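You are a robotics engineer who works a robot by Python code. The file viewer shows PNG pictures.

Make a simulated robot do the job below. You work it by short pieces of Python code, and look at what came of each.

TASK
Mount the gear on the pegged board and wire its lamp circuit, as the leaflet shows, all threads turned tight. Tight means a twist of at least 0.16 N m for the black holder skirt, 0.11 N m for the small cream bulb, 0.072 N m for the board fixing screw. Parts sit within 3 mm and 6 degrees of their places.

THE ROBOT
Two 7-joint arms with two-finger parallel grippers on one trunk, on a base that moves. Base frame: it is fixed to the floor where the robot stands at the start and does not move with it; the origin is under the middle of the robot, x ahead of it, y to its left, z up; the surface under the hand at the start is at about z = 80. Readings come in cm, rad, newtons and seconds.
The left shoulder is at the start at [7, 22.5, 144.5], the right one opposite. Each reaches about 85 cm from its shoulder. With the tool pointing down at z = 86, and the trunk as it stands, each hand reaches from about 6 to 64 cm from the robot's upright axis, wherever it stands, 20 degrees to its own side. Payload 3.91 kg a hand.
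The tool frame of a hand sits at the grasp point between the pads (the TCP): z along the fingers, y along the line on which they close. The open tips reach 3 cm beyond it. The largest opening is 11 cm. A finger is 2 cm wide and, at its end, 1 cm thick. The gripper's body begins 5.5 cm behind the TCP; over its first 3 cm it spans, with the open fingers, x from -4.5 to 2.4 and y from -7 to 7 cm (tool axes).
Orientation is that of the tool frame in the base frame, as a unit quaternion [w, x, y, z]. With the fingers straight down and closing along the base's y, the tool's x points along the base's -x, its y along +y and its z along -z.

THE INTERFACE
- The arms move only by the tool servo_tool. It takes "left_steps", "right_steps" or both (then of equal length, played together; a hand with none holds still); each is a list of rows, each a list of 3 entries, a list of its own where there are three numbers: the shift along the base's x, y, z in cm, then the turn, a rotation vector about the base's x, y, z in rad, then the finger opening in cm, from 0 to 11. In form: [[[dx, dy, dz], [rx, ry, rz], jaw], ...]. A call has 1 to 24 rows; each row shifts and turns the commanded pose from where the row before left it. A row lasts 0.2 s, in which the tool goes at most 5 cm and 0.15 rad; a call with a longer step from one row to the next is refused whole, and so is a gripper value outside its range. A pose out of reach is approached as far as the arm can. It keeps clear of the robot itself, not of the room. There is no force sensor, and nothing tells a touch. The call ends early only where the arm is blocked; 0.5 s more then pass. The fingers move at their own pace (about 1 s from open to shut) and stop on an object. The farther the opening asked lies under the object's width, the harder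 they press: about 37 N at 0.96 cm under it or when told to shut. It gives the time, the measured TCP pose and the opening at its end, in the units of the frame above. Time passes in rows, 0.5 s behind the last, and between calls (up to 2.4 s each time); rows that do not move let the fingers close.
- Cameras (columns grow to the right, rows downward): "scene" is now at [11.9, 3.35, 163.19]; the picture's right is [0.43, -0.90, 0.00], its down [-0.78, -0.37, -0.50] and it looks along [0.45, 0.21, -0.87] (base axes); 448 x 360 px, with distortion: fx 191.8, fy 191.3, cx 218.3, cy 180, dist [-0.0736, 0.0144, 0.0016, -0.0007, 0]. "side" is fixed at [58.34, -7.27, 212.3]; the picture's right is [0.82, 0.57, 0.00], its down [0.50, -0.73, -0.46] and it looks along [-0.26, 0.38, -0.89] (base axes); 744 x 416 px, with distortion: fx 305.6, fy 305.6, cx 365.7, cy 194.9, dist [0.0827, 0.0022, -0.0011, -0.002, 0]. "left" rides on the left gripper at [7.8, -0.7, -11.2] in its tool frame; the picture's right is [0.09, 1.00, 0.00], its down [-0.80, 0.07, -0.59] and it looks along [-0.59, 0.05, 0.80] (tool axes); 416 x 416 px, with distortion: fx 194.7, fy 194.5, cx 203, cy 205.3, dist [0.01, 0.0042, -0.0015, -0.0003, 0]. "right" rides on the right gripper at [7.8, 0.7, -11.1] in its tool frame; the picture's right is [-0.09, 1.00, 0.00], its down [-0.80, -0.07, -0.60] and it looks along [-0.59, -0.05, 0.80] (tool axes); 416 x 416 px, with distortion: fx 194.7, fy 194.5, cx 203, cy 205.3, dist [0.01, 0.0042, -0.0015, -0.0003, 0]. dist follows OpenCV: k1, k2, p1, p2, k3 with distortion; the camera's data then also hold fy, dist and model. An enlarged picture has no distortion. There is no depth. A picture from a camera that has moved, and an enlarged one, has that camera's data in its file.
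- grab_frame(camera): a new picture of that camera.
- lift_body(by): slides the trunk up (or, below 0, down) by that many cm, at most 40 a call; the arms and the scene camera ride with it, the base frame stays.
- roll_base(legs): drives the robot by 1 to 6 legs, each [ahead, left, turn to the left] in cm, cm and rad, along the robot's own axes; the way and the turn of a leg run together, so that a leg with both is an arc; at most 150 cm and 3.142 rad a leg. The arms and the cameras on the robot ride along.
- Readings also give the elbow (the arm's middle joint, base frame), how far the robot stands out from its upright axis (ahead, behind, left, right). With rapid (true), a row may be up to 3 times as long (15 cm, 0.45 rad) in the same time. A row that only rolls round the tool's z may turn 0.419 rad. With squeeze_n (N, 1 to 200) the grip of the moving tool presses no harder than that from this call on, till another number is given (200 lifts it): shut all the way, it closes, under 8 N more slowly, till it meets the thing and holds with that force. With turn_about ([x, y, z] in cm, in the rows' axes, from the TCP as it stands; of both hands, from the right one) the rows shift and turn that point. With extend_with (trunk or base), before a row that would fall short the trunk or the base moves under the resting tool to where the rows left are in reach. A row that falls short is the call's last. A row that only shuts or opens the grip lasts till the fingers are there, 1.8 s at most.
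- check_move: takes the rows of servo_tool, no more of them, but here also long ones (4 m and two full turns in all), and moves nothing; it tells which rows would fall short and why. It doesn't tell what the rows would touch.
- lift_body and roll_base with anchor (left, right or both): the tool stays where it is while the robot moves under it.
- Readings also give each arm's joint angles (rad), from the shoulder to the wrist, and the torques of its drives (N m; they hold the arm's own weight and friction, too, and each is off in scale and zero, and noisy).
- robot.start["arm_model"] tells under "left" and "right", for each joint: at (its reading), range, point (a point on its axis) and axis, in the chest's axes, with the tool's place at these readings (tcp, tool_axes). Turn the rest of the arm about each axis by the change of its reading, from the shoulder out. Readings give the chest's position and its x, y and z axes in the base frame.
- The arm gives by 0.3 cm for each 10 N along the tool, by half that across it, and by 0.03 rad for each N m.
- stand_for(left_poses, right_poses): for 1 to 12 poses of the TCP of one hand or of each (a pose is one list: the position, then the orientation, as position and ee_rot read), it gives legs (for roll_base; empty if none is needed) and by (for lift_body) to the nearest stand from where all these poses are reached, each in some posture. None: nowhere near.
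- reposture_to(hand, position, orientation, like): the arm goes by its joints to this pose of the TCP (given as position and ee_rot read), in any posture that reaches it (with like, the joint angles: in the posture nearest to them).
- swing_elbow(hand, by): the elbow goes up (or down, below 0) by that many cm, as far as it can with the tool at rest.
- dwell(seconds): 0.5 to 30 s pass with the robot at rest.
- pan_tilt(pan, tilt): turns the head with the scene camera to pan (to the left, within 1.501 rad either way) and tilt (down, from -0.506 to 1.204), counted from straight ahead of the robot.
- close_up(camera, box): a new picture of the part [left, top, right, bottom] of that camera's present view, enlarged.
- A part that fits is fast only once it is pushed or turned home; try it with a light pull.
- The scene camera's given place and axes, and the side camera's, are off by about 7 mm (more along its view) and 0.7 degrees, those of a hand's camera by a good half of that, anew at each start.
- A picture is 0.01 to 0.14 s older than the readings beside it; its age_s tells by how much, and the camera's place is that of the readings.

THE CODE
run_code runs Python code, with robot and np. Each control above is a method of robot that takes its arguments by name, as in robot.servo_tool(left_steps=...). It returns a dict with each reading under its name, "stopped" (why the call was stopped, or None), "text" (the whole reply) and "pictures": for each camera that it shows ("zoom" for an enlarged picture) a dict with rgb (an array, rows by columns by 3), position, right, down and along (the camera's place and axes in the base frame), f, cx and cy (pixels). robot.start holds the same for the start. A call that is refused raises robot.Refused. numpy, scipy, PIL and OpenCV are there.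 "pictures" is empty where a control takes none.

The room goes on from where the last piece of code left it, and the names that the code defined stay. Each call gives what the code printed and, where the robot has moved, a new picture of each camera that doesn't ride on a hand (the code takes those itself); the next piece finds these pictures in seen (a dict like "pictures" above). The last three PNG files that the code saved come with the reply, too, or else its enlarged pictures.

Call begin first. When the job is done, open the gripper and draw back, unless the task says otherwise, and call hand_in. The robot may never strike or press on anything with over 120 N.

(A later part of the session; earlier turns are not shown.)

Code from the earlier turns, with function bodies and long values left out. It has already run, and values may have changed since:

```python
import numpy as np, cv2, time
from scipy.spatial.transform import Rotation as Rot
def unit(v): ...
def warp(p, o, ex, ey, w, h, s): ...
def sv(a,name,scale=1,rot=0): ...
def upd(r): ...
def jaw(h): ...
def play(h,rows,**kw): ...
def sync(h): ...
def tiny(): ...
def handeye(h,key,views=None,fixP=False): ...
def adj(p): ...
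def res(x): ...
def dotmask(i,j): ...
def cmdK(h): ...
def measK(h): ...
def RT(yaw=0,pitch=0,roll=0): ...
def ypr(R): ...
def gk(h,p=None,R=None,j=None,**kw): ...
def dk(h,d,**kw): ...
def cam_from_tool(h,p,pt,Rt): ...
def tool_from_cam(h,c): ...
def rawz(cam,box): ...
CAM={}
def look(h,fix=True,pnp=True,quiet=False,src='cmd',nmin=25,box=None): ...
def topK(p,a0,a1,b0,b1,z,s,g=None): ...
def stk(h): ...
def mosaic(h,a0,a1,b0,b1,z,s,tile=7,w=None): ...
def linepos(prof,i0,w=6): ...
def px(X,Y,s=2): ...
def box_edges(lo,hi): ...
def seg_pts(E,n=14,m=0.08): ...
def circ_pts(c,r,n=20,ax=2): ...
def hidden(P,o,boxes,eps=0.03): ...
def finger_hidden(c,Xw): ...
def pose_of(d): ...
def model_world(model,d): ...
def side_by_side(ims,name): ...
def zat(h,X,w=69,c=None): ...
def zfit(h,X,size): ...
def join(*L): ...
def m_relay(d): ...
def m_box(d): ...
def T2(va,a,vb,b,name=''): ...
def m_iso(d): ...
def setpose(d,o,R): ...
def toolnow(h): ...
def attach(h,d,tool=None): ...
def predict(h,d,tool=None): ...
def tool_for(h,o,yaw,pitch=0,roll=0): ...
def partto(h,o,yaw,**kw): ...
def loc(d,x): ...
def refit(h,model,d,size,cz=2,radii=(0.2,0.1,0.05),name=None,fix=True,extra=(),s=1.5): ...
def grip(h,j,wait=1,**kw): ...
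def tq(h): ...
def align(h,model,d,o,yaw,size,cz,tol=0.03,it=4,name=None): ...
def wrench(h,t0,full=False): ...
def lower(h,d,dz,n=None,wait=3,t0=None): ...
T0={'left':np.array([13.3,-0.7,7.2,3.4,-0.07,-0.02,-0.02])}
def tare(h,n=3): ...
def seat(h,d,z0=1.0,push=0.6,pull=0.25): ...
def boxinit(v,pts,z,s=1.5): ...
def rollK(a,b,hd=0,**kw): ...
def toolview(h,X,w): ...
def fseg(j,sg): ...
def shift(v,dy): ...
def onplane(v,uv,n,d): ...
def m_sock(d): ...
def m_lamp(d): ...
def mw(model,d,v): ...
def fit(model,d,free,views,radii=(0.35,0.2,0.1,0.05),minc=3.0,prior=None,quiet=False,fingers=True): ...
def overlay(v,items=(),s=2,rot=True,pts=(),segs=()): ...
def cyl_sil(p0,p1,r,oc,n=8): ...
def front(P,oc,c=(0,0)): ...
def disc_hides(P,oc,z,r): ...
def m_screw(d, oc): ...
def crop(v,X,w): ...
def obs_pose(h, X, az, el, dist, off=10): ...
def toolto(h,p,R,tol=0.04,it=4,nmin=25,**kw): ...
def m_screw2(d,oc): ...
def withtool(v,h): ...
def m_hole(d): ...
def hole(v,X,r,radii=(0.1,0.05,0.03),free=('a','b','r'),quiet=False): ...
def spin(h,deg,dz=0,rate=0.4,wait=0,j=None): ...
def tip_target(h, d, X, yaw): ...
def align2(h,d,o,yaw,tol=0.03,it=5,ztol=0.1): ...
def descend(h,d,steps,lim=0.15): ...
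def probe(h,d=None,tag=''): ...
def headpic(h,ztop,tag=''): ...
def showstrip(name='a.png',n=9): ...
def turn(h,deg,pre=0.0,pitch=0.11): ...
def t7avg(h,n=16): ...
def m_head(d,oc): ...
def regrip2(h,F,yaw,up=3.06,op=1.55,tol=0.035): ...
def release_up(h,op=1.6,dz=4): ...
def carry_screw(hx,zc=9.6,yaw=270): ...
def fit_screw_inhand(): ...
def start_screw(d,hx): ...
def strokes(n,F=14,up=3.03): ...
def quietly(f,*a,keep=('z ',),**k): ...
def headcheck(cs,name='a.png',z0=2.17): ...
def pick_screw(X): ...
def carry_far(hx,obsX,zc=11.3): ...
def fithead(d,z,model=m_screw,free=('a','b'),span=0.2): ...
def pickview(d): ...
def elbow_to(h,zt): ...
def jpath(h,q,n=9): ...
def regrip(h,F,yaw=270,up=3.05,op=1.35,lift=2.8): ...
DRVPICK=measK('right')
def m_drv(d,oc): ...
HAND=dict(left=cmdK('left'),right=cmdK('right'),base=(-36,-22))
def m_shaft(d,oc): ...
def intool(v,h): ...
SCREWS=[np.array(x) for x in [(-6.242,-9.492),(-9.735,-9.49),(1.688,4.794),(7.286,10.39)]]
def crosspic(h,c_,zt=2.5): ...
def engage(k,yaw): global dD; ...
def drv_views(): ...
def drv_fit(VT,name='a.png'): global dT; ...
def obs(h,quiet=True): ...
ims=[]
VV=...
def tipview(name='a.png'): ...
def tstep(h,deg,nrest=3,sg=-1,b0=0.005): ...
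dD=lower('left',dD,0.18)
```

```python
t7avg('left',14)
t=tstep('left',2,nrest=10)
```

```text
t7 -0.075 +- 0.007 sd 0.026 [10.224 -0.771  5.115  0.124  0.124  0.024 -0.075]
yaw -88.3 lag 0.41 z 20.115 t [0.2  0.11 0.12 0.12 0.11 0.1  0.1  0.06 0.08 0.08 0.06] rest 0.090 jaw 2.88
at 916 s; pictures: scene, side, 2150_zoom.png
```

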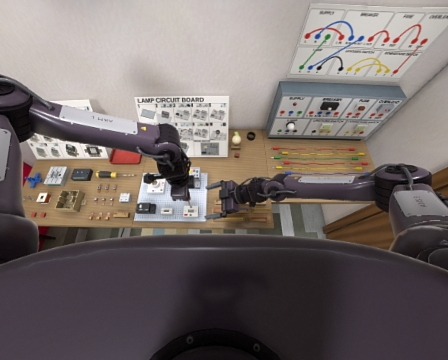

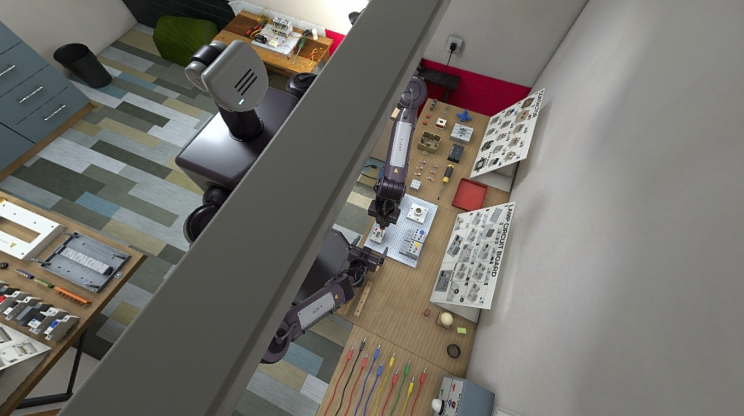

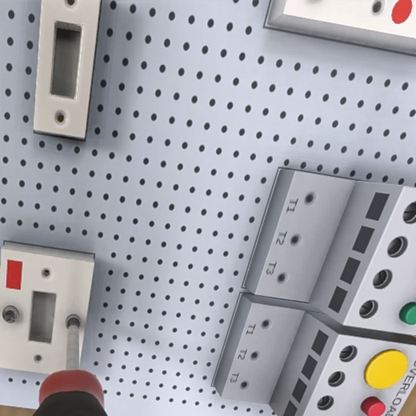

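```python
for i in range(4):
    t=tstep('left',2.5,nrest=8)
    if t[1:].mean()>0.12: break
t7avg('left',12); tipview()
```

```text
yaw -90.8 lag 0.59 z 20.115 t [0.18 0.1  0.11 0.08 0.06 0.12 0.12 0.16 0.06] rest 0.099 jaw 2.88
yaw -93.3 lag 0.37 z 20.112 t [0.14 0.16 0.11 0.08 0.12 0.08 0.08 0.12 0.06] rest 0.098 jaw 2.88
yaw -95.8 lag 0.50 z 20.112 t [0.22 0.1  0.16 0.14 0.11 0.1  0.15 0.08 0.03] rest 0.105 jaw 2.88
yaw -98.3 lag 0.16 z 20.105 t [0.16 0.14 0.16 0.06 0.08 0.04 0.11 0.06 0.02] rest 0.085 jaw 2.88
t7 -0.035 +- 0.008 sd 0.028 [10.775 -0.486  5.122 -0.287 -0.035 -0.233 -0.035]
at 941 s; pictures: scene, side, a.png
```

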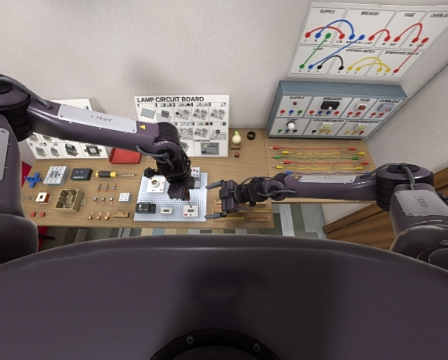

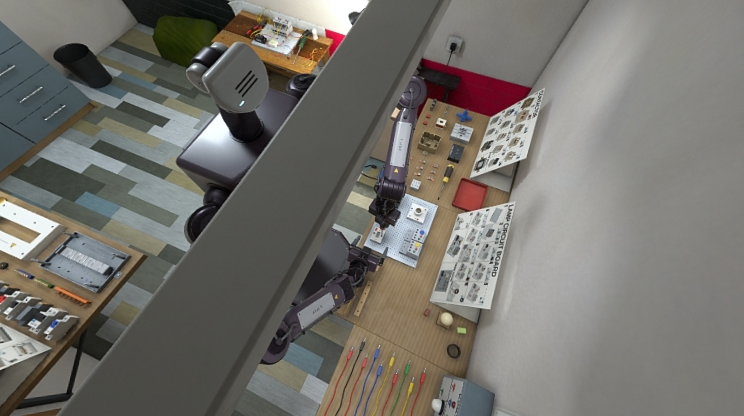

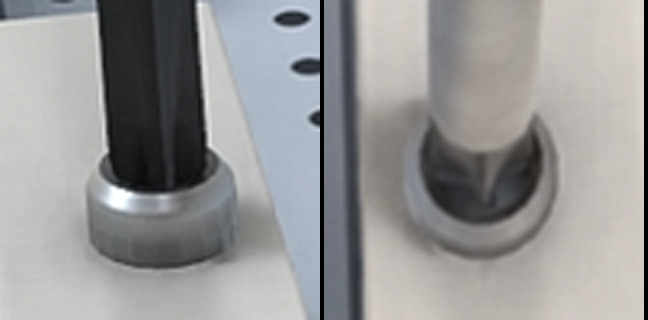

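```python
def disengage():
    e=toolnow('left')[0]-cmdK('left')[0]; dk('left',[0,0,e[2]+1.4],step=0.5,wait=1); look('left',src='meas',quiet=True)
def seecross(ks,name='b.png'):
    ims=[]
    for k in ks:
        p,R=cmdK('left'); f=unit(-R[:,0]*[1,1,0]); gk('left',np.r_[SCREWS[k]+5.5*f[:2],24 if k>1 else 22],None,wait=2); look('left',quiet=True); ims.append(crosspic('left',SCREWS[k]))
    side_by_side(ims,name)
disengage(); gk('left',None,0); seecross([0,1])
```

```text
at 947 s; pictures: scene, side, b.png
```

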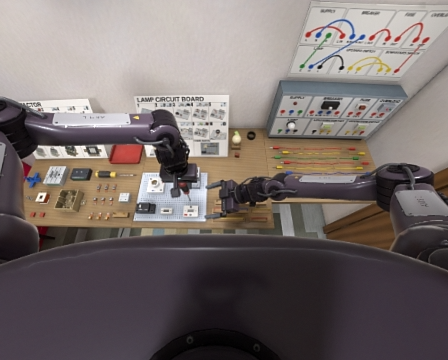

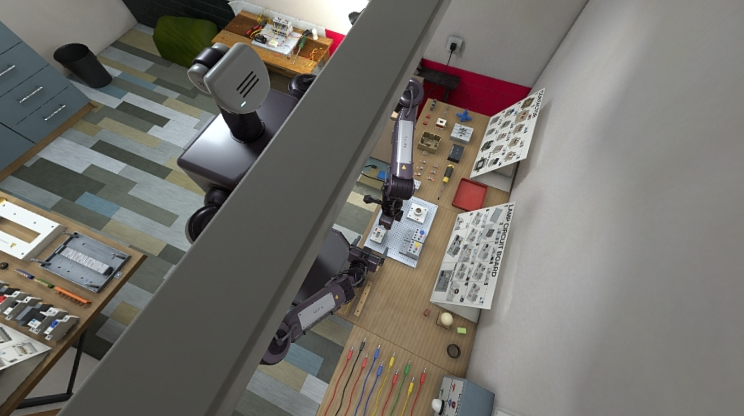

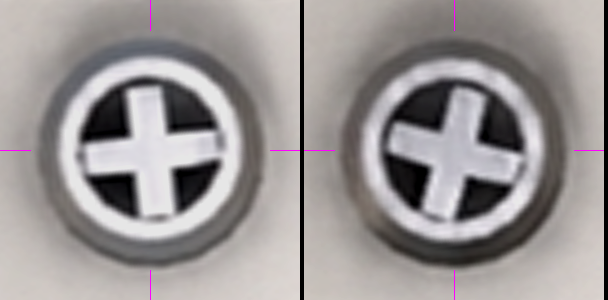

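```python
def tighten(maxsteps=20,deg=5,goal=0.105):
    global dD
    if dD['z']>2.36: print('not in the recess'); return
    dD=lower('left',dD,0.18); hist=[]
    for i in range(maxsteps):
        big=(not hist) or hist[-1]<0.06
        t=tstep('left',deg if big else 3,nrest=3); hist.append((t[0]-0.035+t[1:].sum())/4)
        if len(hist)>=2 and np.mean(hist[-2:])>goal: break
        if t[0]>0.3: break
    print(np.round(hist,3))
quietly(engage,1,-24,keep=('err','resist')); print(dD['z'])
tighten(); tipview()
```

```text
err [ 0.029 -0.036  0.048] [-0.03 -0.13 -0.11] n 330 tries 1
resistance
2.228575762677618
part [-9.706 -9.498  2.233] [-24.07   0.14   0.12] tool-cmd [ 0.047 -0.071  0.435] n 333 F [-0.2 -0.2 14.4]
yaw -29.0 lag 0.25 z 20.109 t [0.1  0.02 0.   0.03] rest 0.022 jaw 2.88
yaw -34.0 lag -0.01 z 20.106 t [ 0.14  0.03 -0.02 -0.  ] rest 0.005 jaw 2.88
yaw -39.0 lag 0.17 z 20.105 t [0.15 0.08 0.02 0.08] rest 0.058 jaw 2.88
yaw -42.0 lag 0.16 z 20.109 t [ 0.06  0.03 -0.06  0.  ] rest -0.005 jaw 2.88
yaw -47.0 lag 0.01 z 20.110 t [0.12 0.04 0.02 0.02] rest 0.028 jaw 2.88
yaw -52.0 lag -0.03 z 20.108 t [0.08 0.02 0.08 0.04] rest 0.048 jaw 2.88
yaw -57.0 lag 0.01 z 20.108 t [0.06 0.04 0.08 0.12] rest 0.082 jaw 2.88
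yaw -60.0 lag 0.06 z 20.108 t [0.14 0.12 0.04 0.  ] rest 0.058 jaw 2.88
yaw -63.0 lag 0.17 z 20.105 t [0.12 0.08 0.08 0.08] rest 0.078 jaw 2.88
yaw -66.0 lag 0.20 z 20.106 t [0.12 0.06 0.04 0.08] rest 0.062 jaw 2.88
yaw -69.0 lag 0.23 z 20.107 t [0.1  0.12 0.04 0.04] rest 0.072 jaw 2.88
yaw -72.0 lag 0.27 z 20.103 t [0.12 0.08 0.08 0.02] rest 0.058 jaw 2.88
yaw -75.0 lag -0.02 z 20.111 t [0.12 0.1  0.08 0.08] rest 0.085 jaw 2.88
yaw -78.0 lag 0.12 z 20.109 t [0.12 0.1  0.08 0.08] rest 0.085 jaw 2.88
yaw -81.0 lag 0.11 z 20.111 t [0.15 0.08 0.08 0.12] rest 0.095 jaw 2.88
yaw -84.0 lag 0.18 z 20.114 t [0.12 0.1  0.12 0.06] rest 0.092 jaw 2.88
yaw -87.0 lag 0.28 z 20.108 t [0.1  0.1  0.15 0.12] rest 0.118 jaw 2.88
yaw -90.0 lag -0.02 z 20.121 t [0.11 0.06 0.11 0.08] rest 0.085 jaw 2.88
yaw -93.0 lag 0.14 z 20.112 t [0.2  0.14 0.1  0.1 ] rest 0.108 jaw 2.88
yaw -96.0 lag 0.18 z 20.105 t [0.2  0.12 0.1  0.08] rest 0.102 jaw 2.88
[0.031 0.029 0.071 0.004 0.041 0.046 0.066 0.069 0.081 0.066 0.069 0.064 0.084 0.084 0.099 0.091 0.104 0.081 0.121 0.119]
at 997 s; pictures: scene, side, a.png
```

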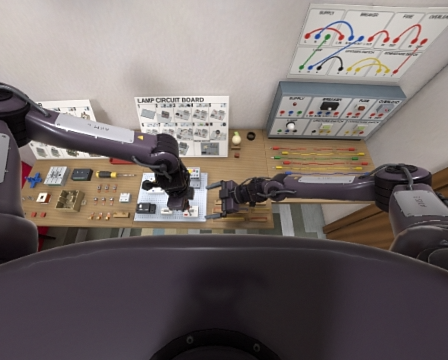

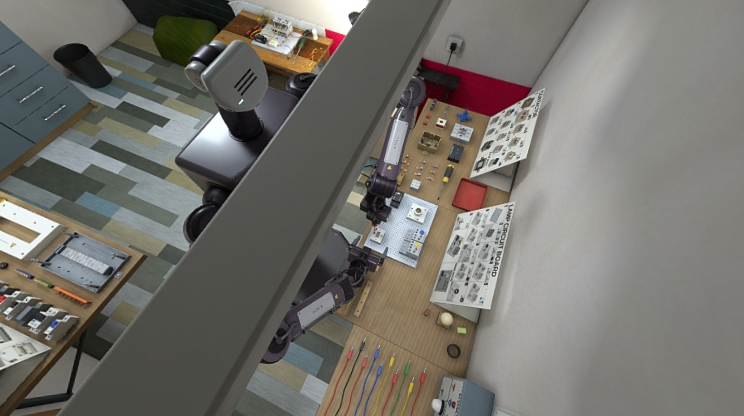

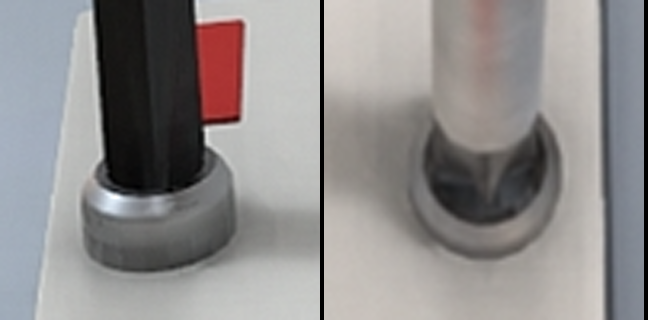

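```python
t=tstep('left',4,nrest=3)
disengage(); gk('left',[-6,-6,26],-30,check=True)
gk('right',[-12,-22,17],RT(70,-50),check=True)
rollK(-36,-7)
gk('left',[3,5,26],0,check=True,wait=1)
p,R=obs_pose('right',[1.7,4.8,3],-118,26,27); gk('right',p,R,check=True,wait=2); obs('right',False); look('left')
ims=[]
for k in (2,3):
    gk('left',np.r_[SCREWS[k]+[6.5,0],27 if k==2 else 25],0,wait=2,check=True); look('left'); ims.append(crosspic('left',SCREWS[k],2.52))
side_by_side(ims,'b.png'); stk('left'); sv(CAM['right'],'a.png',1.3,180)
```

```text
yaw -100.0 lag 0.07 z 20.105 t [0.2  0.14 0.18 0.12] rest 0.145 jaw 2.88
base K [-35.673  -6.808] 0.34
right pnp n 212 rms 0.16 tool [-2.656 -5.436 14.587] [ 62.167 -53.749  -0.123] d [ 0.128 -0.066  0.001] [-0.001 -0.001  0.001]
left pnp n 392 rms 0.14 tool [ 3.24   5.105 26.016] [0.003 0.357 0.08 ] d [0.24  0.105 0.016] [0.001 0.006 0.   ]
left pnp n 330 rms 0.19 tool [ 8.005  4.739 27.015] [-0.013 -0.469 -0.011] d [-0.183 -0.055  0.015] [-0.    -0.008 -0.   ]
left pnp n 128 rms 0.14 tool [13.825 10.386 25.045] [-0.043  0.23   0.163] d [ 0.039 -0.004  0.045] [ 0.003  0.004 -0.001]
left t 1013.9 meas [13.762 10.335 25.157] [-0.103  0.103  0.125] cmd [13.825 10.386 25.045] jaw 2.88 q [ 1.57  0.59 -1.95  1.56 -1.19  0.    2.54]
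at 1014 s; pictures: scene, side, b.png, a.png
```

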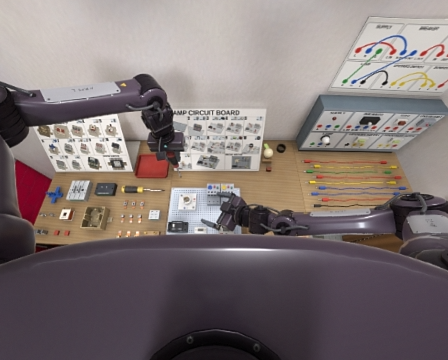

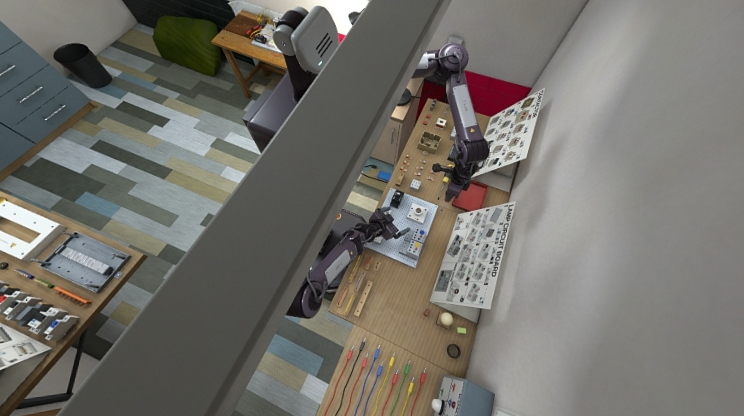

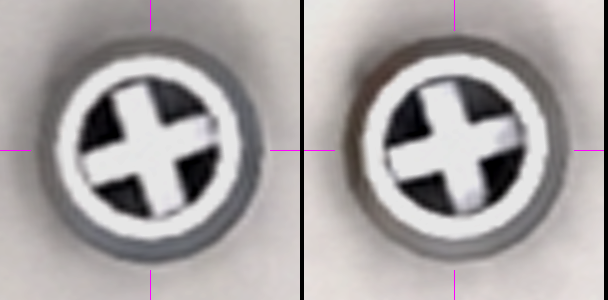

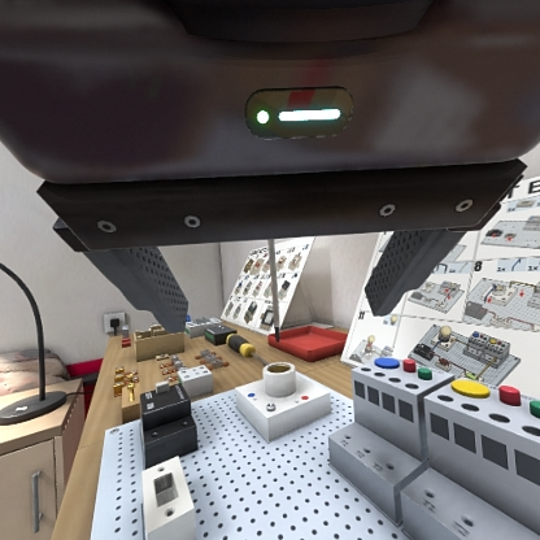

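```python
def tighten(goal=0.112,maxdeg=215):
    global dD
    if dD['z']>2.40: print('not in the recess'); return
    dD=lower('left',dD,0.15); hist=[]; tot=0; ang=[]
    while tot<maxdeg:
        m=np.mean(hist[-2:]) if hist else 0
        deg=12 if m<0.035 else (7 if m<0.08 else 4)
        t=quietly(tstep,'left',deg,nrest=3,keep=('zzz',)); tot+=deg; hist.append(t[1:].mean()); ang.append(tot)
        z=toolnow('left')[0][2]-17.88
        print('%d: first %.2f rest %.3f tip z %.3f'%(tot,t[0],hist[-1],z),end=' | ')
        if len(hist)>=3 and np.mean(hist[-3:])>goal: break
        if t[0]>0.32 or z>2.42: break
    print()
partto('left',np.r_[SCREWS[2],7],8.5,check=True)
quietly(engage,2,8.5,keep=('err','resist')); print(dD['z'])
tighten(); tipview()
```

```text
err [ 0.007 -0.011 -0.08 ] [-0.04  0.07  0.23] n 367 tries 1
resistance
2.2561973552947947
part [1.718 4.795 2.255] [ 8.41 -0.03  0.35] tool-cmd [-0.003 -0.03   0.355] n 366 F [-2.5  0.6 11.6]
12: first 0.04 rest 0.012 tip z 2.255 | 24: first 0.07 rest 0.002 tip z 2.254 | 36: first 0.06 rest 0.015 tip z 2.249 | 48: first 0.01 rest -0.002 tip z 2.247 | 60: first 0.04 rest 0.002 tip z 2.248 | 72: first 0.08 rest 0.032 tip z 2.237 | 84: first -0.07 rest 0.012 tip z 2.236 | 96: first 0.07 rest -0.005 tip z 2.234 | 108: first -0.06 rest 0.032 tip z 2.233 | 120: first 0.09 rest -0.012 tip z 2.226 | 132: first -0.01 rest -0.012 tip z 2.227 | 144: first 0.03 rest 0.022 tip z 2.223 | 156: first 0.11 rest 0.042 tip z 2.226 | 168: first 0.09 rest 0.062 tip z 2.229 | 175: first 0.10 rest 0.055 tip z 2.222 | 182: first 0.15 rest 0.042 tip z 2.222 | 189: first 0.12 rest 0.062 tip z 2.221 | 196: first 0.15 rest 0.078 tip z 2.230 | 203: first 0.20 rest 0.065 tip z 2.227 | 210: first 0.17 rest 0.102 tip z 2.219 | 214: first 0.01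 rest 0.035 tip z 2.223 | 221: first 0.24 rest 0.108 tip z 2.215 |
at 1070 s; pictures: scene, side, a.png
```

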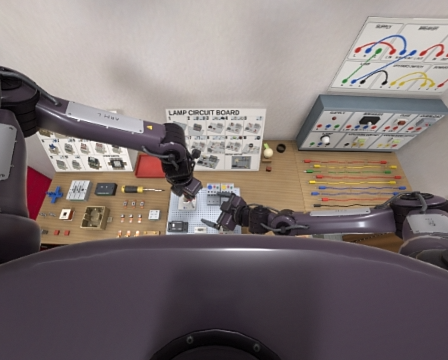

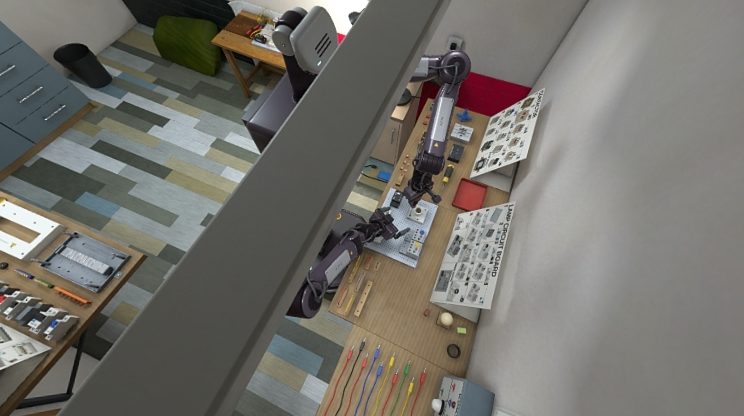

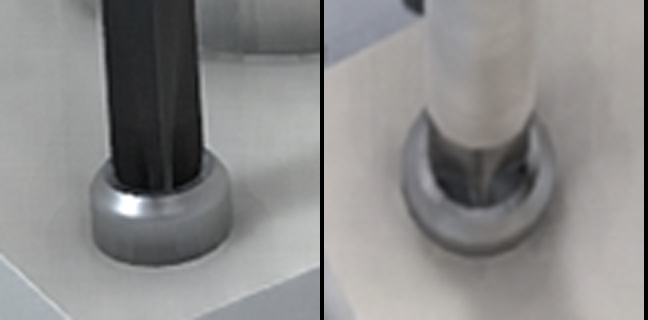

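```python
hist=[]
for i in range(6):
    t=tstep('left',3.5,nrest=3); hist.append(t[1:].mean())
    if len(hist)>=3 and np.mean(hist[-3:])>0.108: break
stk('left'); tiny()
```

```text
yaw 144.0 lag 0.36 z 20.102 t [ 0.24 -0.08  0.11  0.06] rest 0.032 jaw 2.88
yaw 140.5 lag 0.53 z 20.096 t [0.22 0.15 0.15 0.18] rest 0.158 jaw 2.88
yaw 137.0 lag 0.41 z 20.092 t [0.29 0.12 0.1  0.03] rest 0.085 jaw 2.88
yaw 133.5 lag 0.33 z 20.097 t [0.22 0.08 0.08 0.11] rest 0.088 jaw 2.88
left t 1078.5 meas [ 1.738  4.652 20.007] [133.845  -0.323  -0.258] cmd [ 1.69   4.71  19.781] jaw 2.88 q [ 1.6   0.47 -2.2   1.89 -0.98 -0.16 -1.02]
at 1078 s; pictures: scene, side, t.png
```

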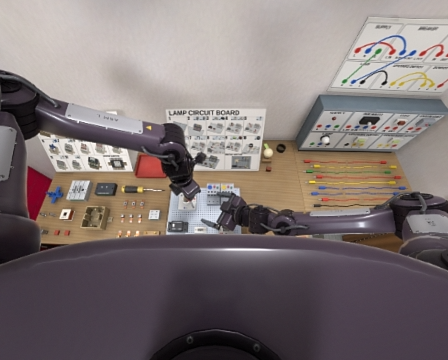

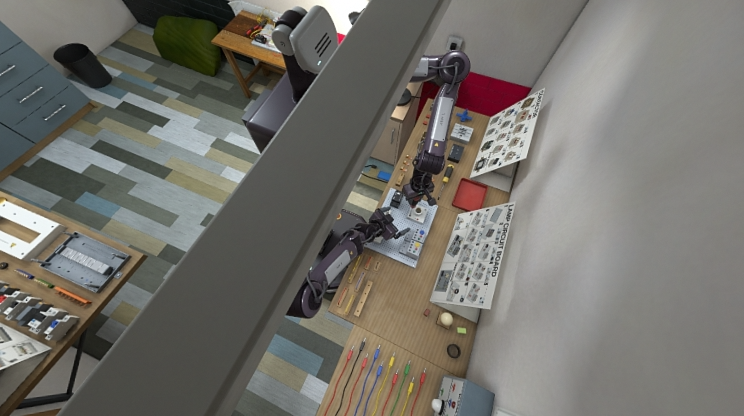

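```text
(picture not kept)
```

```python
disengage(); dk('left',[0,0,3.5]); spin('left',233,wait=1); look('left',src='meas'); stk('left')
partto('left',np.r_[SCREWS[3],7],7,check=True)
def tipview(name='a.png'):
    X=pose_of(dD)[0]; X[2]=2.6; zL=zat('left',X); sv(overlay(crop(zL,X,80),[],4),name)
quietly(engage,3,7,keep=('err','resist')); print(dD['z'])
tighten(goal=0.108,maxdeg=250); tipview()
```

```text
left pnp n 394 rms 0.16 tool [ 1.699  4.682 24.989] [6.406 0.129 0.507] d [ 0.086 -0.116  0.063] [ 0.    -0.     0.001]
left t 1083.1 meas [ 1.613  4.798 24.927] [6.364 0.158 0.487] cmd [ 1.699  4.682 24.989] jaw 2.88 q [ 1.42  0.62 -1.8   1.96 -1.32 -0.24  3.  ]
err [0.011 0.006 0.   ] [ 0.15 -0.04  0.04] n 258 tries 6
resistance
2.24503545217836
part [ 7.335 10.392  2.245] [7.13 0.05 0.14] tool-cmd [ 0.069 -0.031  0.365] n 253 F [-1.5 -0.1  8.1]
12: first 0.04 rest 0.008 tip z 2.239 | 24: first 0.04 rest 0.035 tip z 2.237 | 36: first 0.04 rest 0.015 tip z 2.235 | 48: first 0.03 rest 0.005 tip z 2.235 | 60: first 0.06 rest 0.002 tip z 2.231 | 72: first 0.07 rest 0.028 tip z 2.225 | 84: first -0.01 rest 0.045 tip z 2.225 | 91: first 0.01 rest 0.015 tip z 2.228 | 103: first 0.06 rest 0.008 tip z 2.226 | 115: first 0.01 rest -0.005 tip z 2.226 | 127: first -0.02 rest -0.005 tip z 2.223 | 139: first 0.11 rest -0.018 tip z 2.227 | 151: first 0.03 rest 0.042 tip z 2.232 | 163: first 0.17 rest 0.075 tip z 2.226 | 170: first 0.21 rest 0.052 tip z 2.224 | 177: first 0.12 rest 0.068 tip z 2.227 | 184: first 0.12 rest 0.138 tip z 2.225 | 188: first 0.18 rest 0.108 tip z 2.227 | 192: first 0.18 rest 0.085 tip z 2.220 |
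at 1135 s; pictures: scene, side, a.png
```

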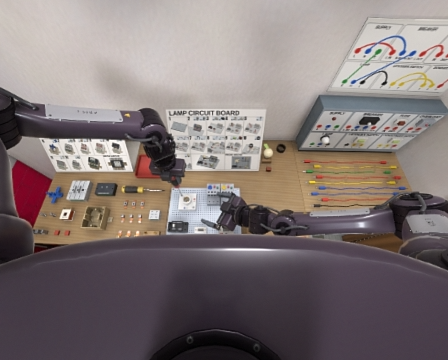

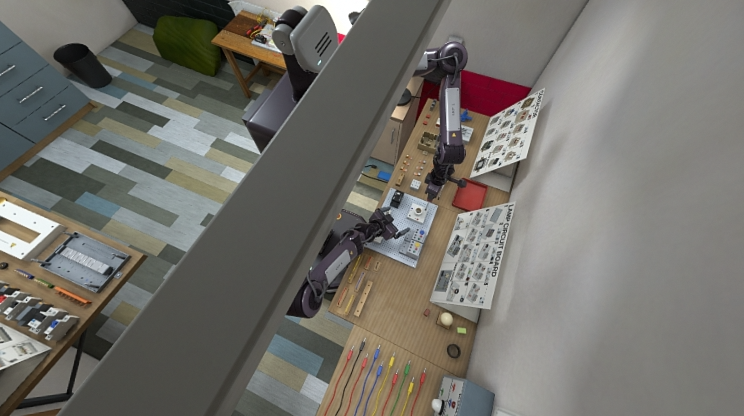

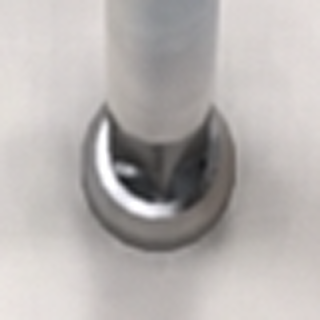

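```python
hist=[]
for i in range(8):
    t=tstep('left',4,nrest=3); hist.append(t[1:].mean())
    if len(hist)>=5 and np.mean(hist[-4:])>0.11: break
print(np.round(hist,3)); stk('left'); tiny()
```

```text
yaw 171.1 lag -0.18 z 20.103 t [0.18 0.15 0.12 0.04] rest 0.105 jaw 2.88
yaw 167.1 lag -0.46 z 20.101 t [0.22 0.14 0.06 0.06] rest 0.085 jaw 2.88
yaw 163.1 lag -0.18 z 20.102 t [0.28 0.15 0.11 0.06] rest 0.105 jaw 2.88
yaw 159.1 lag -0.30 z 20.098 t [0.26 0.14 0.08 0.1 ] rest 0.105 jaw 2.88
yaw 155.1 lag -0.23 z 20.098 t [0.2  0.06 0.08 0.08] rest 0.075 jaw 2.88
yaw 151.1 lag -0.31 z 20.101 t [0.24 0.12 0.14 0.1 ] rest 0.118 jaw 2.88
yaw 147.1 lag -0.38 z 20.103 t [0.26 0.12 0.08 0.14] rest 0.108 jaw 2.88
yaw 143.1 lag -0.02 z 20.106 t [0.24 0.12 0.1  0.11] rest 0.105 jaw 2.88
[0.105 0.085 0.105 0.105 0.075 0.118 0.108 0.105]
left t 1152.6 meas [ 7.146 10.23  19.987] [143.103  -0.301  -0.283] cmd [ 7.249 10.378 19.761] jaw 2.88 q [ 1.58  0.61 -2.16  1.74 -1.   -0.09 -1.11]
at 1153 s; pictures: scene, side, t.png
```

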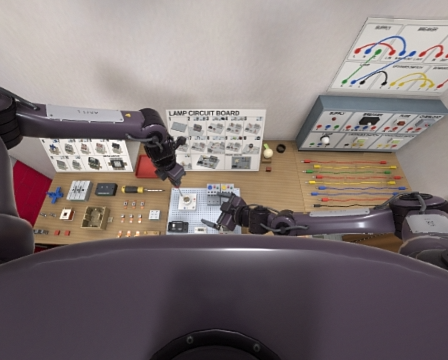

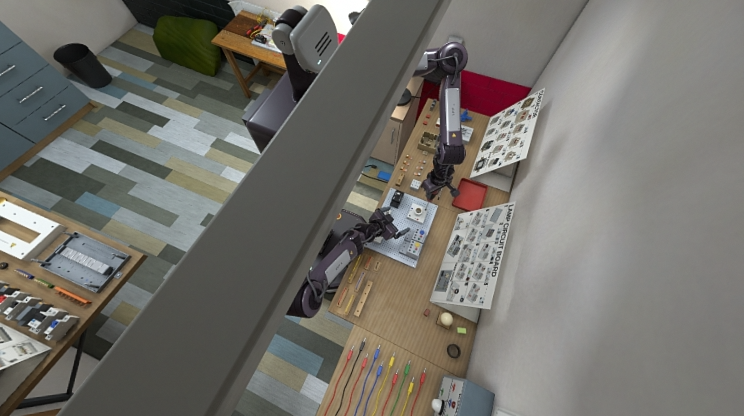

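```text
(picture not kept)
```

```python
disengage(); dk('left',[0,0,3.5]); spin('left',215,wait=1); look('left',src='meas')
ims=[]
for k in (3,2):
    gk('left',np.r_[SCREWS[k]+[6.5,0],27 if k==2 else 25],0,wait=2,check=True); look('left',quiet=True); ims.append(crosspic('left',SCREWS[k],2.52))
side_by_side(ims,'b.png')
gk('left',[2,4,27],-36.5)
gk('right',[-6,-19,19],RT(55,-75),6,check=True)
rollK(-36,-22)
print(HAND['left'][0],HAND['right'][0])
gk('right',HAND['right'][0]-9*HAND['right'][1][:,2]+[-1,0,0],HAND['right'][1],check=True)
gk('left',[5,-21.8,27.5],-36.5,check=True); gk('left',[5,-21.8,24.2],-36.5,wait=2); look('left'); stk('left'); stk('right')
```

```text
left pnp n 335 rms 0.14 tool [ 7.225 10.391 24.998] [-2.447  0.429  0.077] d [-0.042  0.001  0.051] [-0.001  0.002  0.001]
base K [-36.541 -22.391] 0.4
[  4.921 -21.756  24.261] [  3.833 -23.394  18.067]
left pnp n 119 rms 0.21 tool [  4.945 -21.883  24.072] [-36.441  -0.063   0.05 ] d [-0.055 -0.083 -0.128] [ 0.    -0.001  0.001]
left t 1169.2 meas [  4.968 -21.818  23.957] [-36.537   0.      0.   ] cmd [  4.945 -21.883  24.072] jaw 2.88 q [ 1.55  0.2  -1.92  1.66 -1.22 -0.06  2.38]
right t 1169.2 meas [ -2.346 -30.942  18.117] [-22.778 -89.771  77.993] cmd [ -2.33  -30.765  18.053] jaw 6.04 q [ 0.42  0.92 -1.83  1.64  0.89  0.49  0.82]
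at 1169 s; pictures: scene, side, b.png
```

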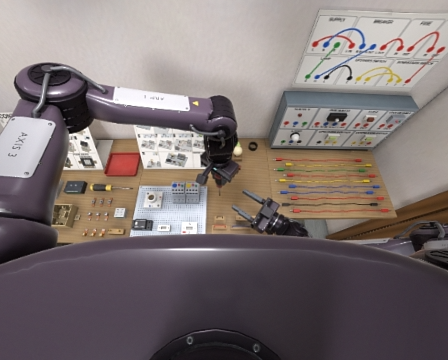

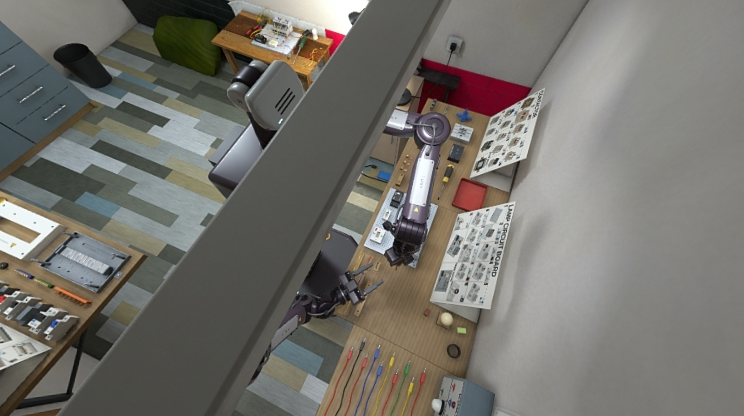

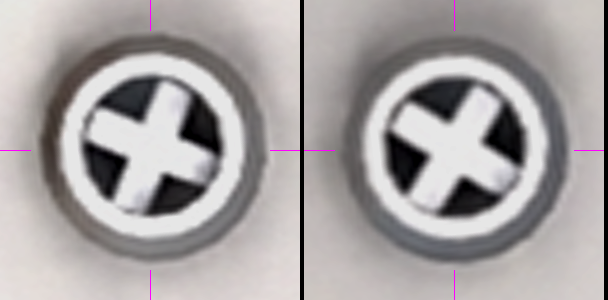

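```python
sync('right'); d=predict('left',dD); N=loc(d,[0,0,11.7]); RH=RT(53.5,-90); print(N)
gk('right',N-8*RH[:,2],RH,wait=1); gk('right',N-1.6*RH[:,2],RH,step=1.5,wait=2,check=True); stk('right')
look('right',pnp=False,src='meas'); look('left',fix=False); side_by_side([overlay(CAM['right'],[],1.2),overlay(CAM['left'],[],1.2)],'a.png')
```

```text
[  4.984 -21.913  17.891]
right t 1171.5 meas [  4.069 -23.062  17.797] [-68.8   -89.919 121.971] cmd [  4.033 -23.199  17.891] jaw 6.04 q [ 0.46  0.67 -1.73  1.48  0.79  0.36  0.82]
left pnp n 119 rms 0.20 tool [  4.932 -21.867  24.061] [-36.45   -0.059   0.039] d [-0.013  0.016 -0.01 ] [-0.  0. -0.]
at 1172 s; pictures: scene, side, a.png
```

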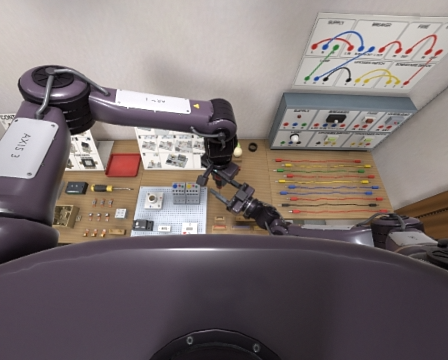

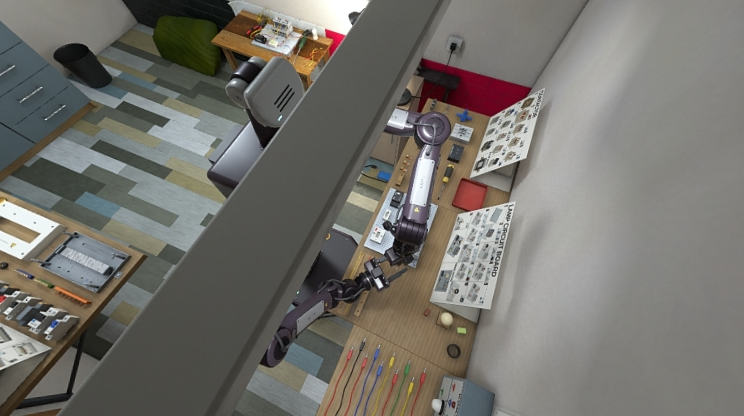

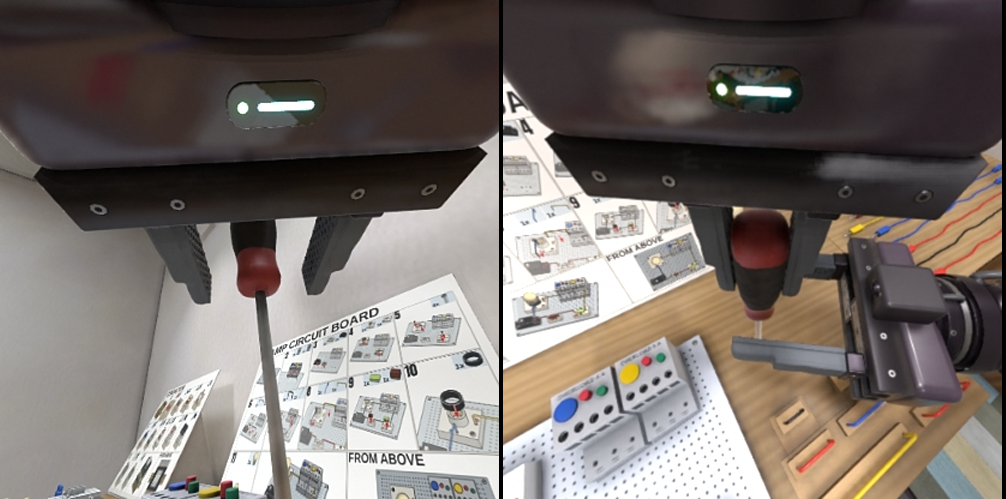

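```python
play('right',[[[0,0,0],[0,0,0],0.0]]*3,squeeze_n=200); print(jaw('right'))
assert 2.2<jaw('right')<3.0
play('left',[[[0,0,0],[0,0,0],5.6]]*2,squeeze_n=200); dk('left',[0,0,8],step=1.5,check=True)
gk('left',[4,-6,32],-35,check=True); gk('left',[4,6,24],RT(-45,-10),check=True)
gk('right',[5,-31,20],RT(55,-45),check=True); gk('right',[6,-36,20],55,check=True); gk('right',[6,-38,20],110,check=True); gk('right',[6,-38,19],180,check=True)
rollK(-27,-16)
gk('right',[18.6,-38.6,17],179.7,check=True); gk('right',[18.6,-38.6,5],179.7,check=True,wait=2); sync('right'); stk('right')
c=look('right',pnp=False); sv(c,'a.png',1.3,180); print(DRVPICK[0])
```

```text
2.65
base K [-27.256 -15.484] 0.34
right t 1193.3 meas [ 18.587 -38.731   5.027] [179.442   0.198   0.363] cmd [ 18.587 -38.731   5.027] jaw 2.53 q [ 1.21  0.56 -2.15  1.26 -0.74 -0.09 -0.79]
[ 18.619 -38.564   1.947]
at 1193 s; pictures: scene, side, a.png
```

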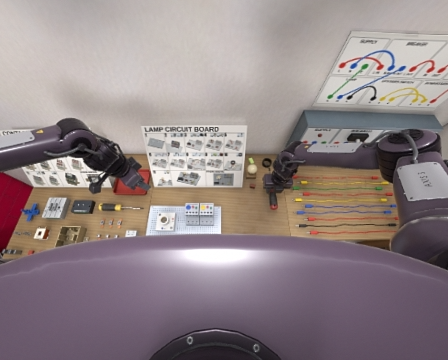

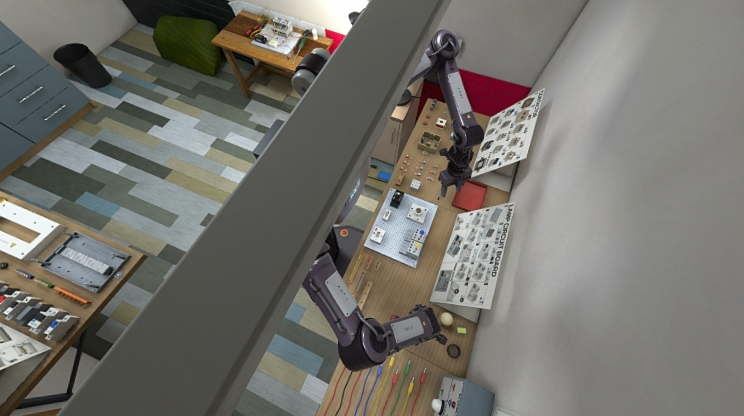

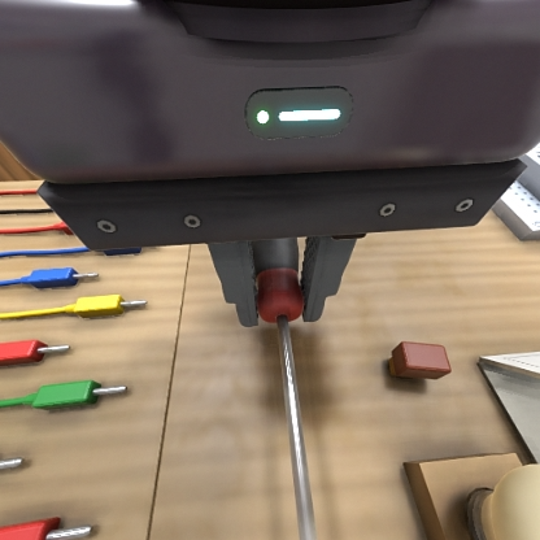

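```python
gk('right',[18.6,-38.6,2.5],179.7,step=1,wait=2); tare('right',2)
for i in range(6):
    dk('right',[0,0,-0.18],wait=2); F=wrench('right',T0['right']); e=measK('right')[0]-cmdK('right')[0]; print(cmdK('right')[0][2],e,F)
    if F[2]>3.5: break
play('right',[[[0,0,0],[0,0,0],4.8]]*2); dk('right',[0,0,9],step=2,wait=1)
c=look('right',pnp=False,src='meas'); sv(c,'a.png',1.3,180)
```

```text
2.319999999999993 [-0.048  0.058 -0.013] [-0.129  0.76   0.453]
2.1399999999999864 [ 0.016  0.128 -0.043] [ 0.81   0.294 -0.386]
1.9599999999999795 [ 0.004  0.12  -0.073] [ 1.5    0.606 -1.511]
1.7799999999999727 [ 0.035  0.124 -0.023] [0.007 0.9   0.895]
1.599999999999966 [-0.017  0.063  0.067] [-0.353 -1.002  2.133]
1.419999999999959 [-0.017  0.063  0.237] [ 0.058 -0.838  4.915]
at 1202 s; pictures: scene, side, a.png
```

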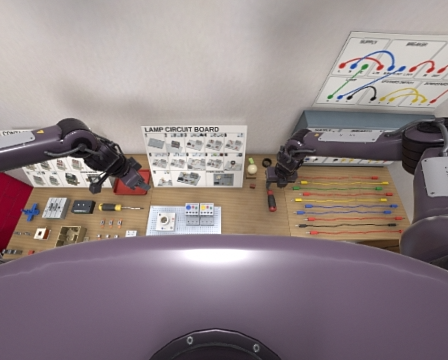

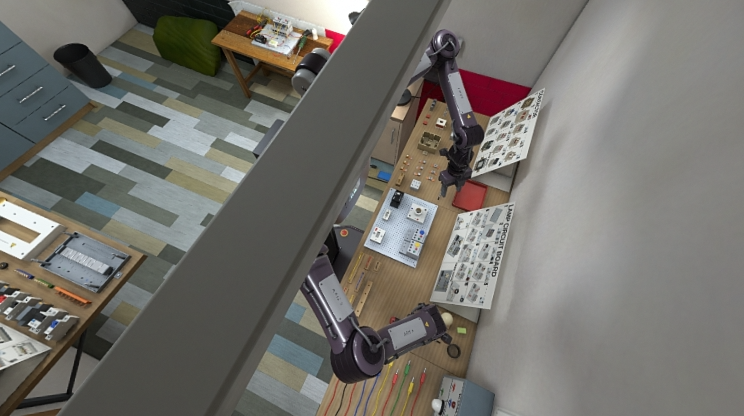

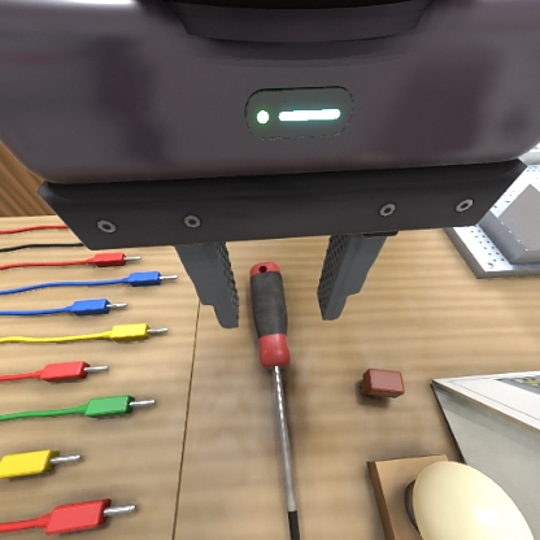

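```python
gk('right',[10,-34,17],90,11,check=True); gk('right',[8,-30,17],0,check=True)
gk('left',[8,22,22],RT(-60,-25),11,check=True)
rollK(-38,8)
TERM=dict(iso_f=(-8.0,7.57),iso_r=(-5.55,7.57),fuse_l=(-8.0,3.0),fuse_r=(-8.0,-0.6),sw_l=(-7.97,-7.15),sw_r=(-7.97,-11.8),y3=(4.48,-11.8),y1=(4.48,-8.2),b3=(4.48,-5.78),b1=(4.48,-2.18),l_red=(4.48,4.5),l_blue=(1.4,7.57))
TV={k:[] for k in TERM}
for P_,keys in [([-2,-6,13],['sw_l','sw_r','fuse_r','fuse_l','y3','y1','b3','b1']),([7,-5,14],['y3','y1','b3','b1','l_red']),([6,5,14],['l_red','l_blue','b1']),([-1,4,12],['iso_f','iso_r','fuse_l','fuse_r','l_blue'])]:
    gk('right',P_,0,wait=3,check=True); look('right',src='meas')
    for k in keys: TV[k].append(zat('right',np.r_[TERM[k],2.13]))
def holepic(v,c_,z=2.13,s=130,w=1.2):
    im=warp(v,[c_[0]+w/2,c_[1]+w/2,z],[0,-1,0],[-1,0,0],w,w,s).astype(np.float32); lo,hi=np.percentile(im,[0.5,99.5]); im=np.clip((im-lo)*(240/(hi-lo)),0,255).astype(np.uint8).copy()
    n=im.shape[0]; m=n//2
    for a,b in [((m,0),(m,14)),((0,m),(14,m)),((m,n-14),(m,n)),((n-14,m),(n,m))]: cv2.line(im,a,b,(255,0,255),1)
    return im
ims=[]
for k in TERM:
    v=min(TV[k],key=lambda v:np.linalg.norm(np.array(v['position'][:2])-TERM[k])); im=holepic(v,TERM[k]); cv2.putText(im,k,(2,12),0,0.4,(255,255,0),1); ims.append(im)
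sv(np.concatenate([np.concatenate(ims[:6],1),np.concatenate(ims[6:],1)],0),'a.png')
```

```text
base K [-37.596   7.86 ] 0.63
right pnp n 386 rms 0.13 tool [-2.154 -5.995 13.066] [ 0.148  0.136 -0.031] d [ 0.018 -0.153  0.06 ] [0.003 0.    0.   ]
right pnp n 250 rms 0.16 tool [ 7.042 -4.981 13.929] [0.142 0.179 0.057] d [-0.005 -0.031 -0.058] [0.003 0.001 0.   ]
right pnp n 300 rms 0.14 tool [ 5.992  4.909 14.031] [-0.432 -0.268 -0.148] d [-0.059  0.06  -0.026] [0.002 0.001 0.002]
right pnp n 377 rms 0.15 tool [-1.076  4.174 11.97 ] [ 0.076  0.236 -0.202] d [ 0.025  0.051 -0.027] [ 0.    -0.     0.003]
at 1219 s; pictures: scene, side, a.png
```

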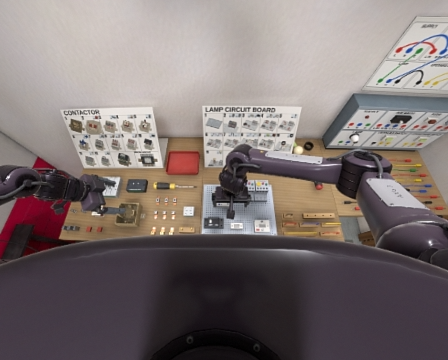

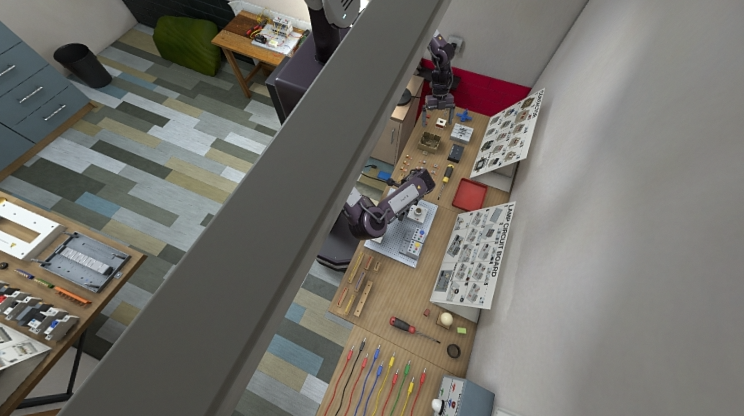

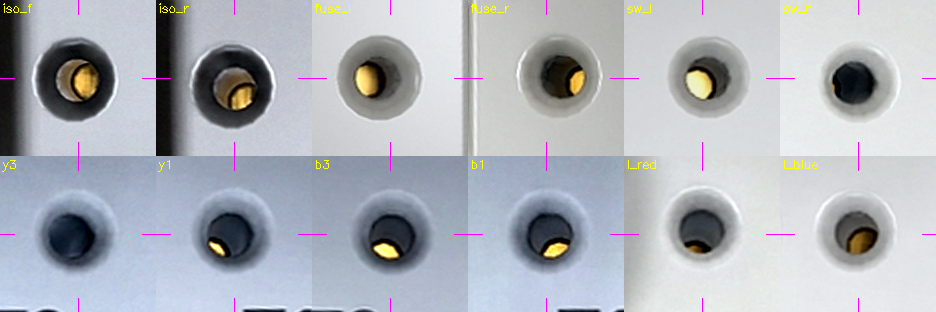

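```python
def m_term(d):
    P,T=join(circ_pts([0,0,0],d['r'],32),circ_pts([0,0,-d['dp']],d['ri'],32)); return P,T,[]
init=dict(iso_f=(-8.01,7.59),iso_r=(-5.61,7.59),fuse_l=(-8.0,3.08),fuse_r=(-8.0,-0.69),sw_l=(-7.98,-7.19),sw_r=(-7.99,-11.77))
TT={}
for k in TERM:
    c_=init.get(k,TERM[k]); d=dict(a=c_[0],b=c_[1],z=2.14,yaw=0,r=0.32,ri=0.17,dp=0.16)
    d=fit(m_term,d,['a','b'],TV[k],radii=(0.06,0.04,0.025),fingers=False,minc=1.0,quiet=True); TT[k]=np.array([d['a'],d['b']]); print(k,TT[k],round(d['in'],2))
PAIRS=dict(red_s=('iso_f','fuse_l'),red_l=('fuse_r','sw_l'),black=('b3','y1'),yel_l=('y3','sw_r'),blue=('l_blue','iso_r'),yel_s=('l_red','b1'))
for w,(a,b) in PAIRS.items(): print(w,np.linalg.norm(TT[a]-TT[b]).round(3))
rollK(-42,2)
gk('right',[-3,-21,11],0,wait=3,check=True); look('right',src='meas'); VA=CAM['right']
zw=[zfit('right',[-3,-22.5,0.5],7),zfit('right',[-6.3,-22.5,0.5],8),zfit('right',[-10,-27,0.5],16)]
side_by_side([overlay(z,[],1.2) for z in zw],'a.png')
```

```text
iso_f [-8.008  7.603] 0.94
iso_r [-5.612  7.584] 0.98
fuse_l [-7.995  3.09 ] 0.88
fuse_r [-7.982 -0.699] 0.98
sw_l [-7.959 -7.205] 1.0
sw_r [ -7.994 -11.811] 0.78
y3 [  4.511 -11.794] 0.69
y1 [ 4.518 -8.198] 0.7
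b3 [ 4.508 -5.801] 0.72
b1 [ 4.513 -2.175] 0.62
l_red [4.473 4.512] 0.58
l_blue [1.409 7.559] 0.61
red_s 4.513
red_l 6.506
black 2.397
yel_l 12.505
blue 7.021
yel_s 6.688
base K [-42.844   1.997] 0.63
right pnp n 216 rms 0.22 tool [ -3.219 -21.065  10.959] [0.153 0.067 0.036] d [-0.044 -0.052  0.003] [0.001 0.001 0.   ]
at 1223 s; pictures: scene, side, a.png
```

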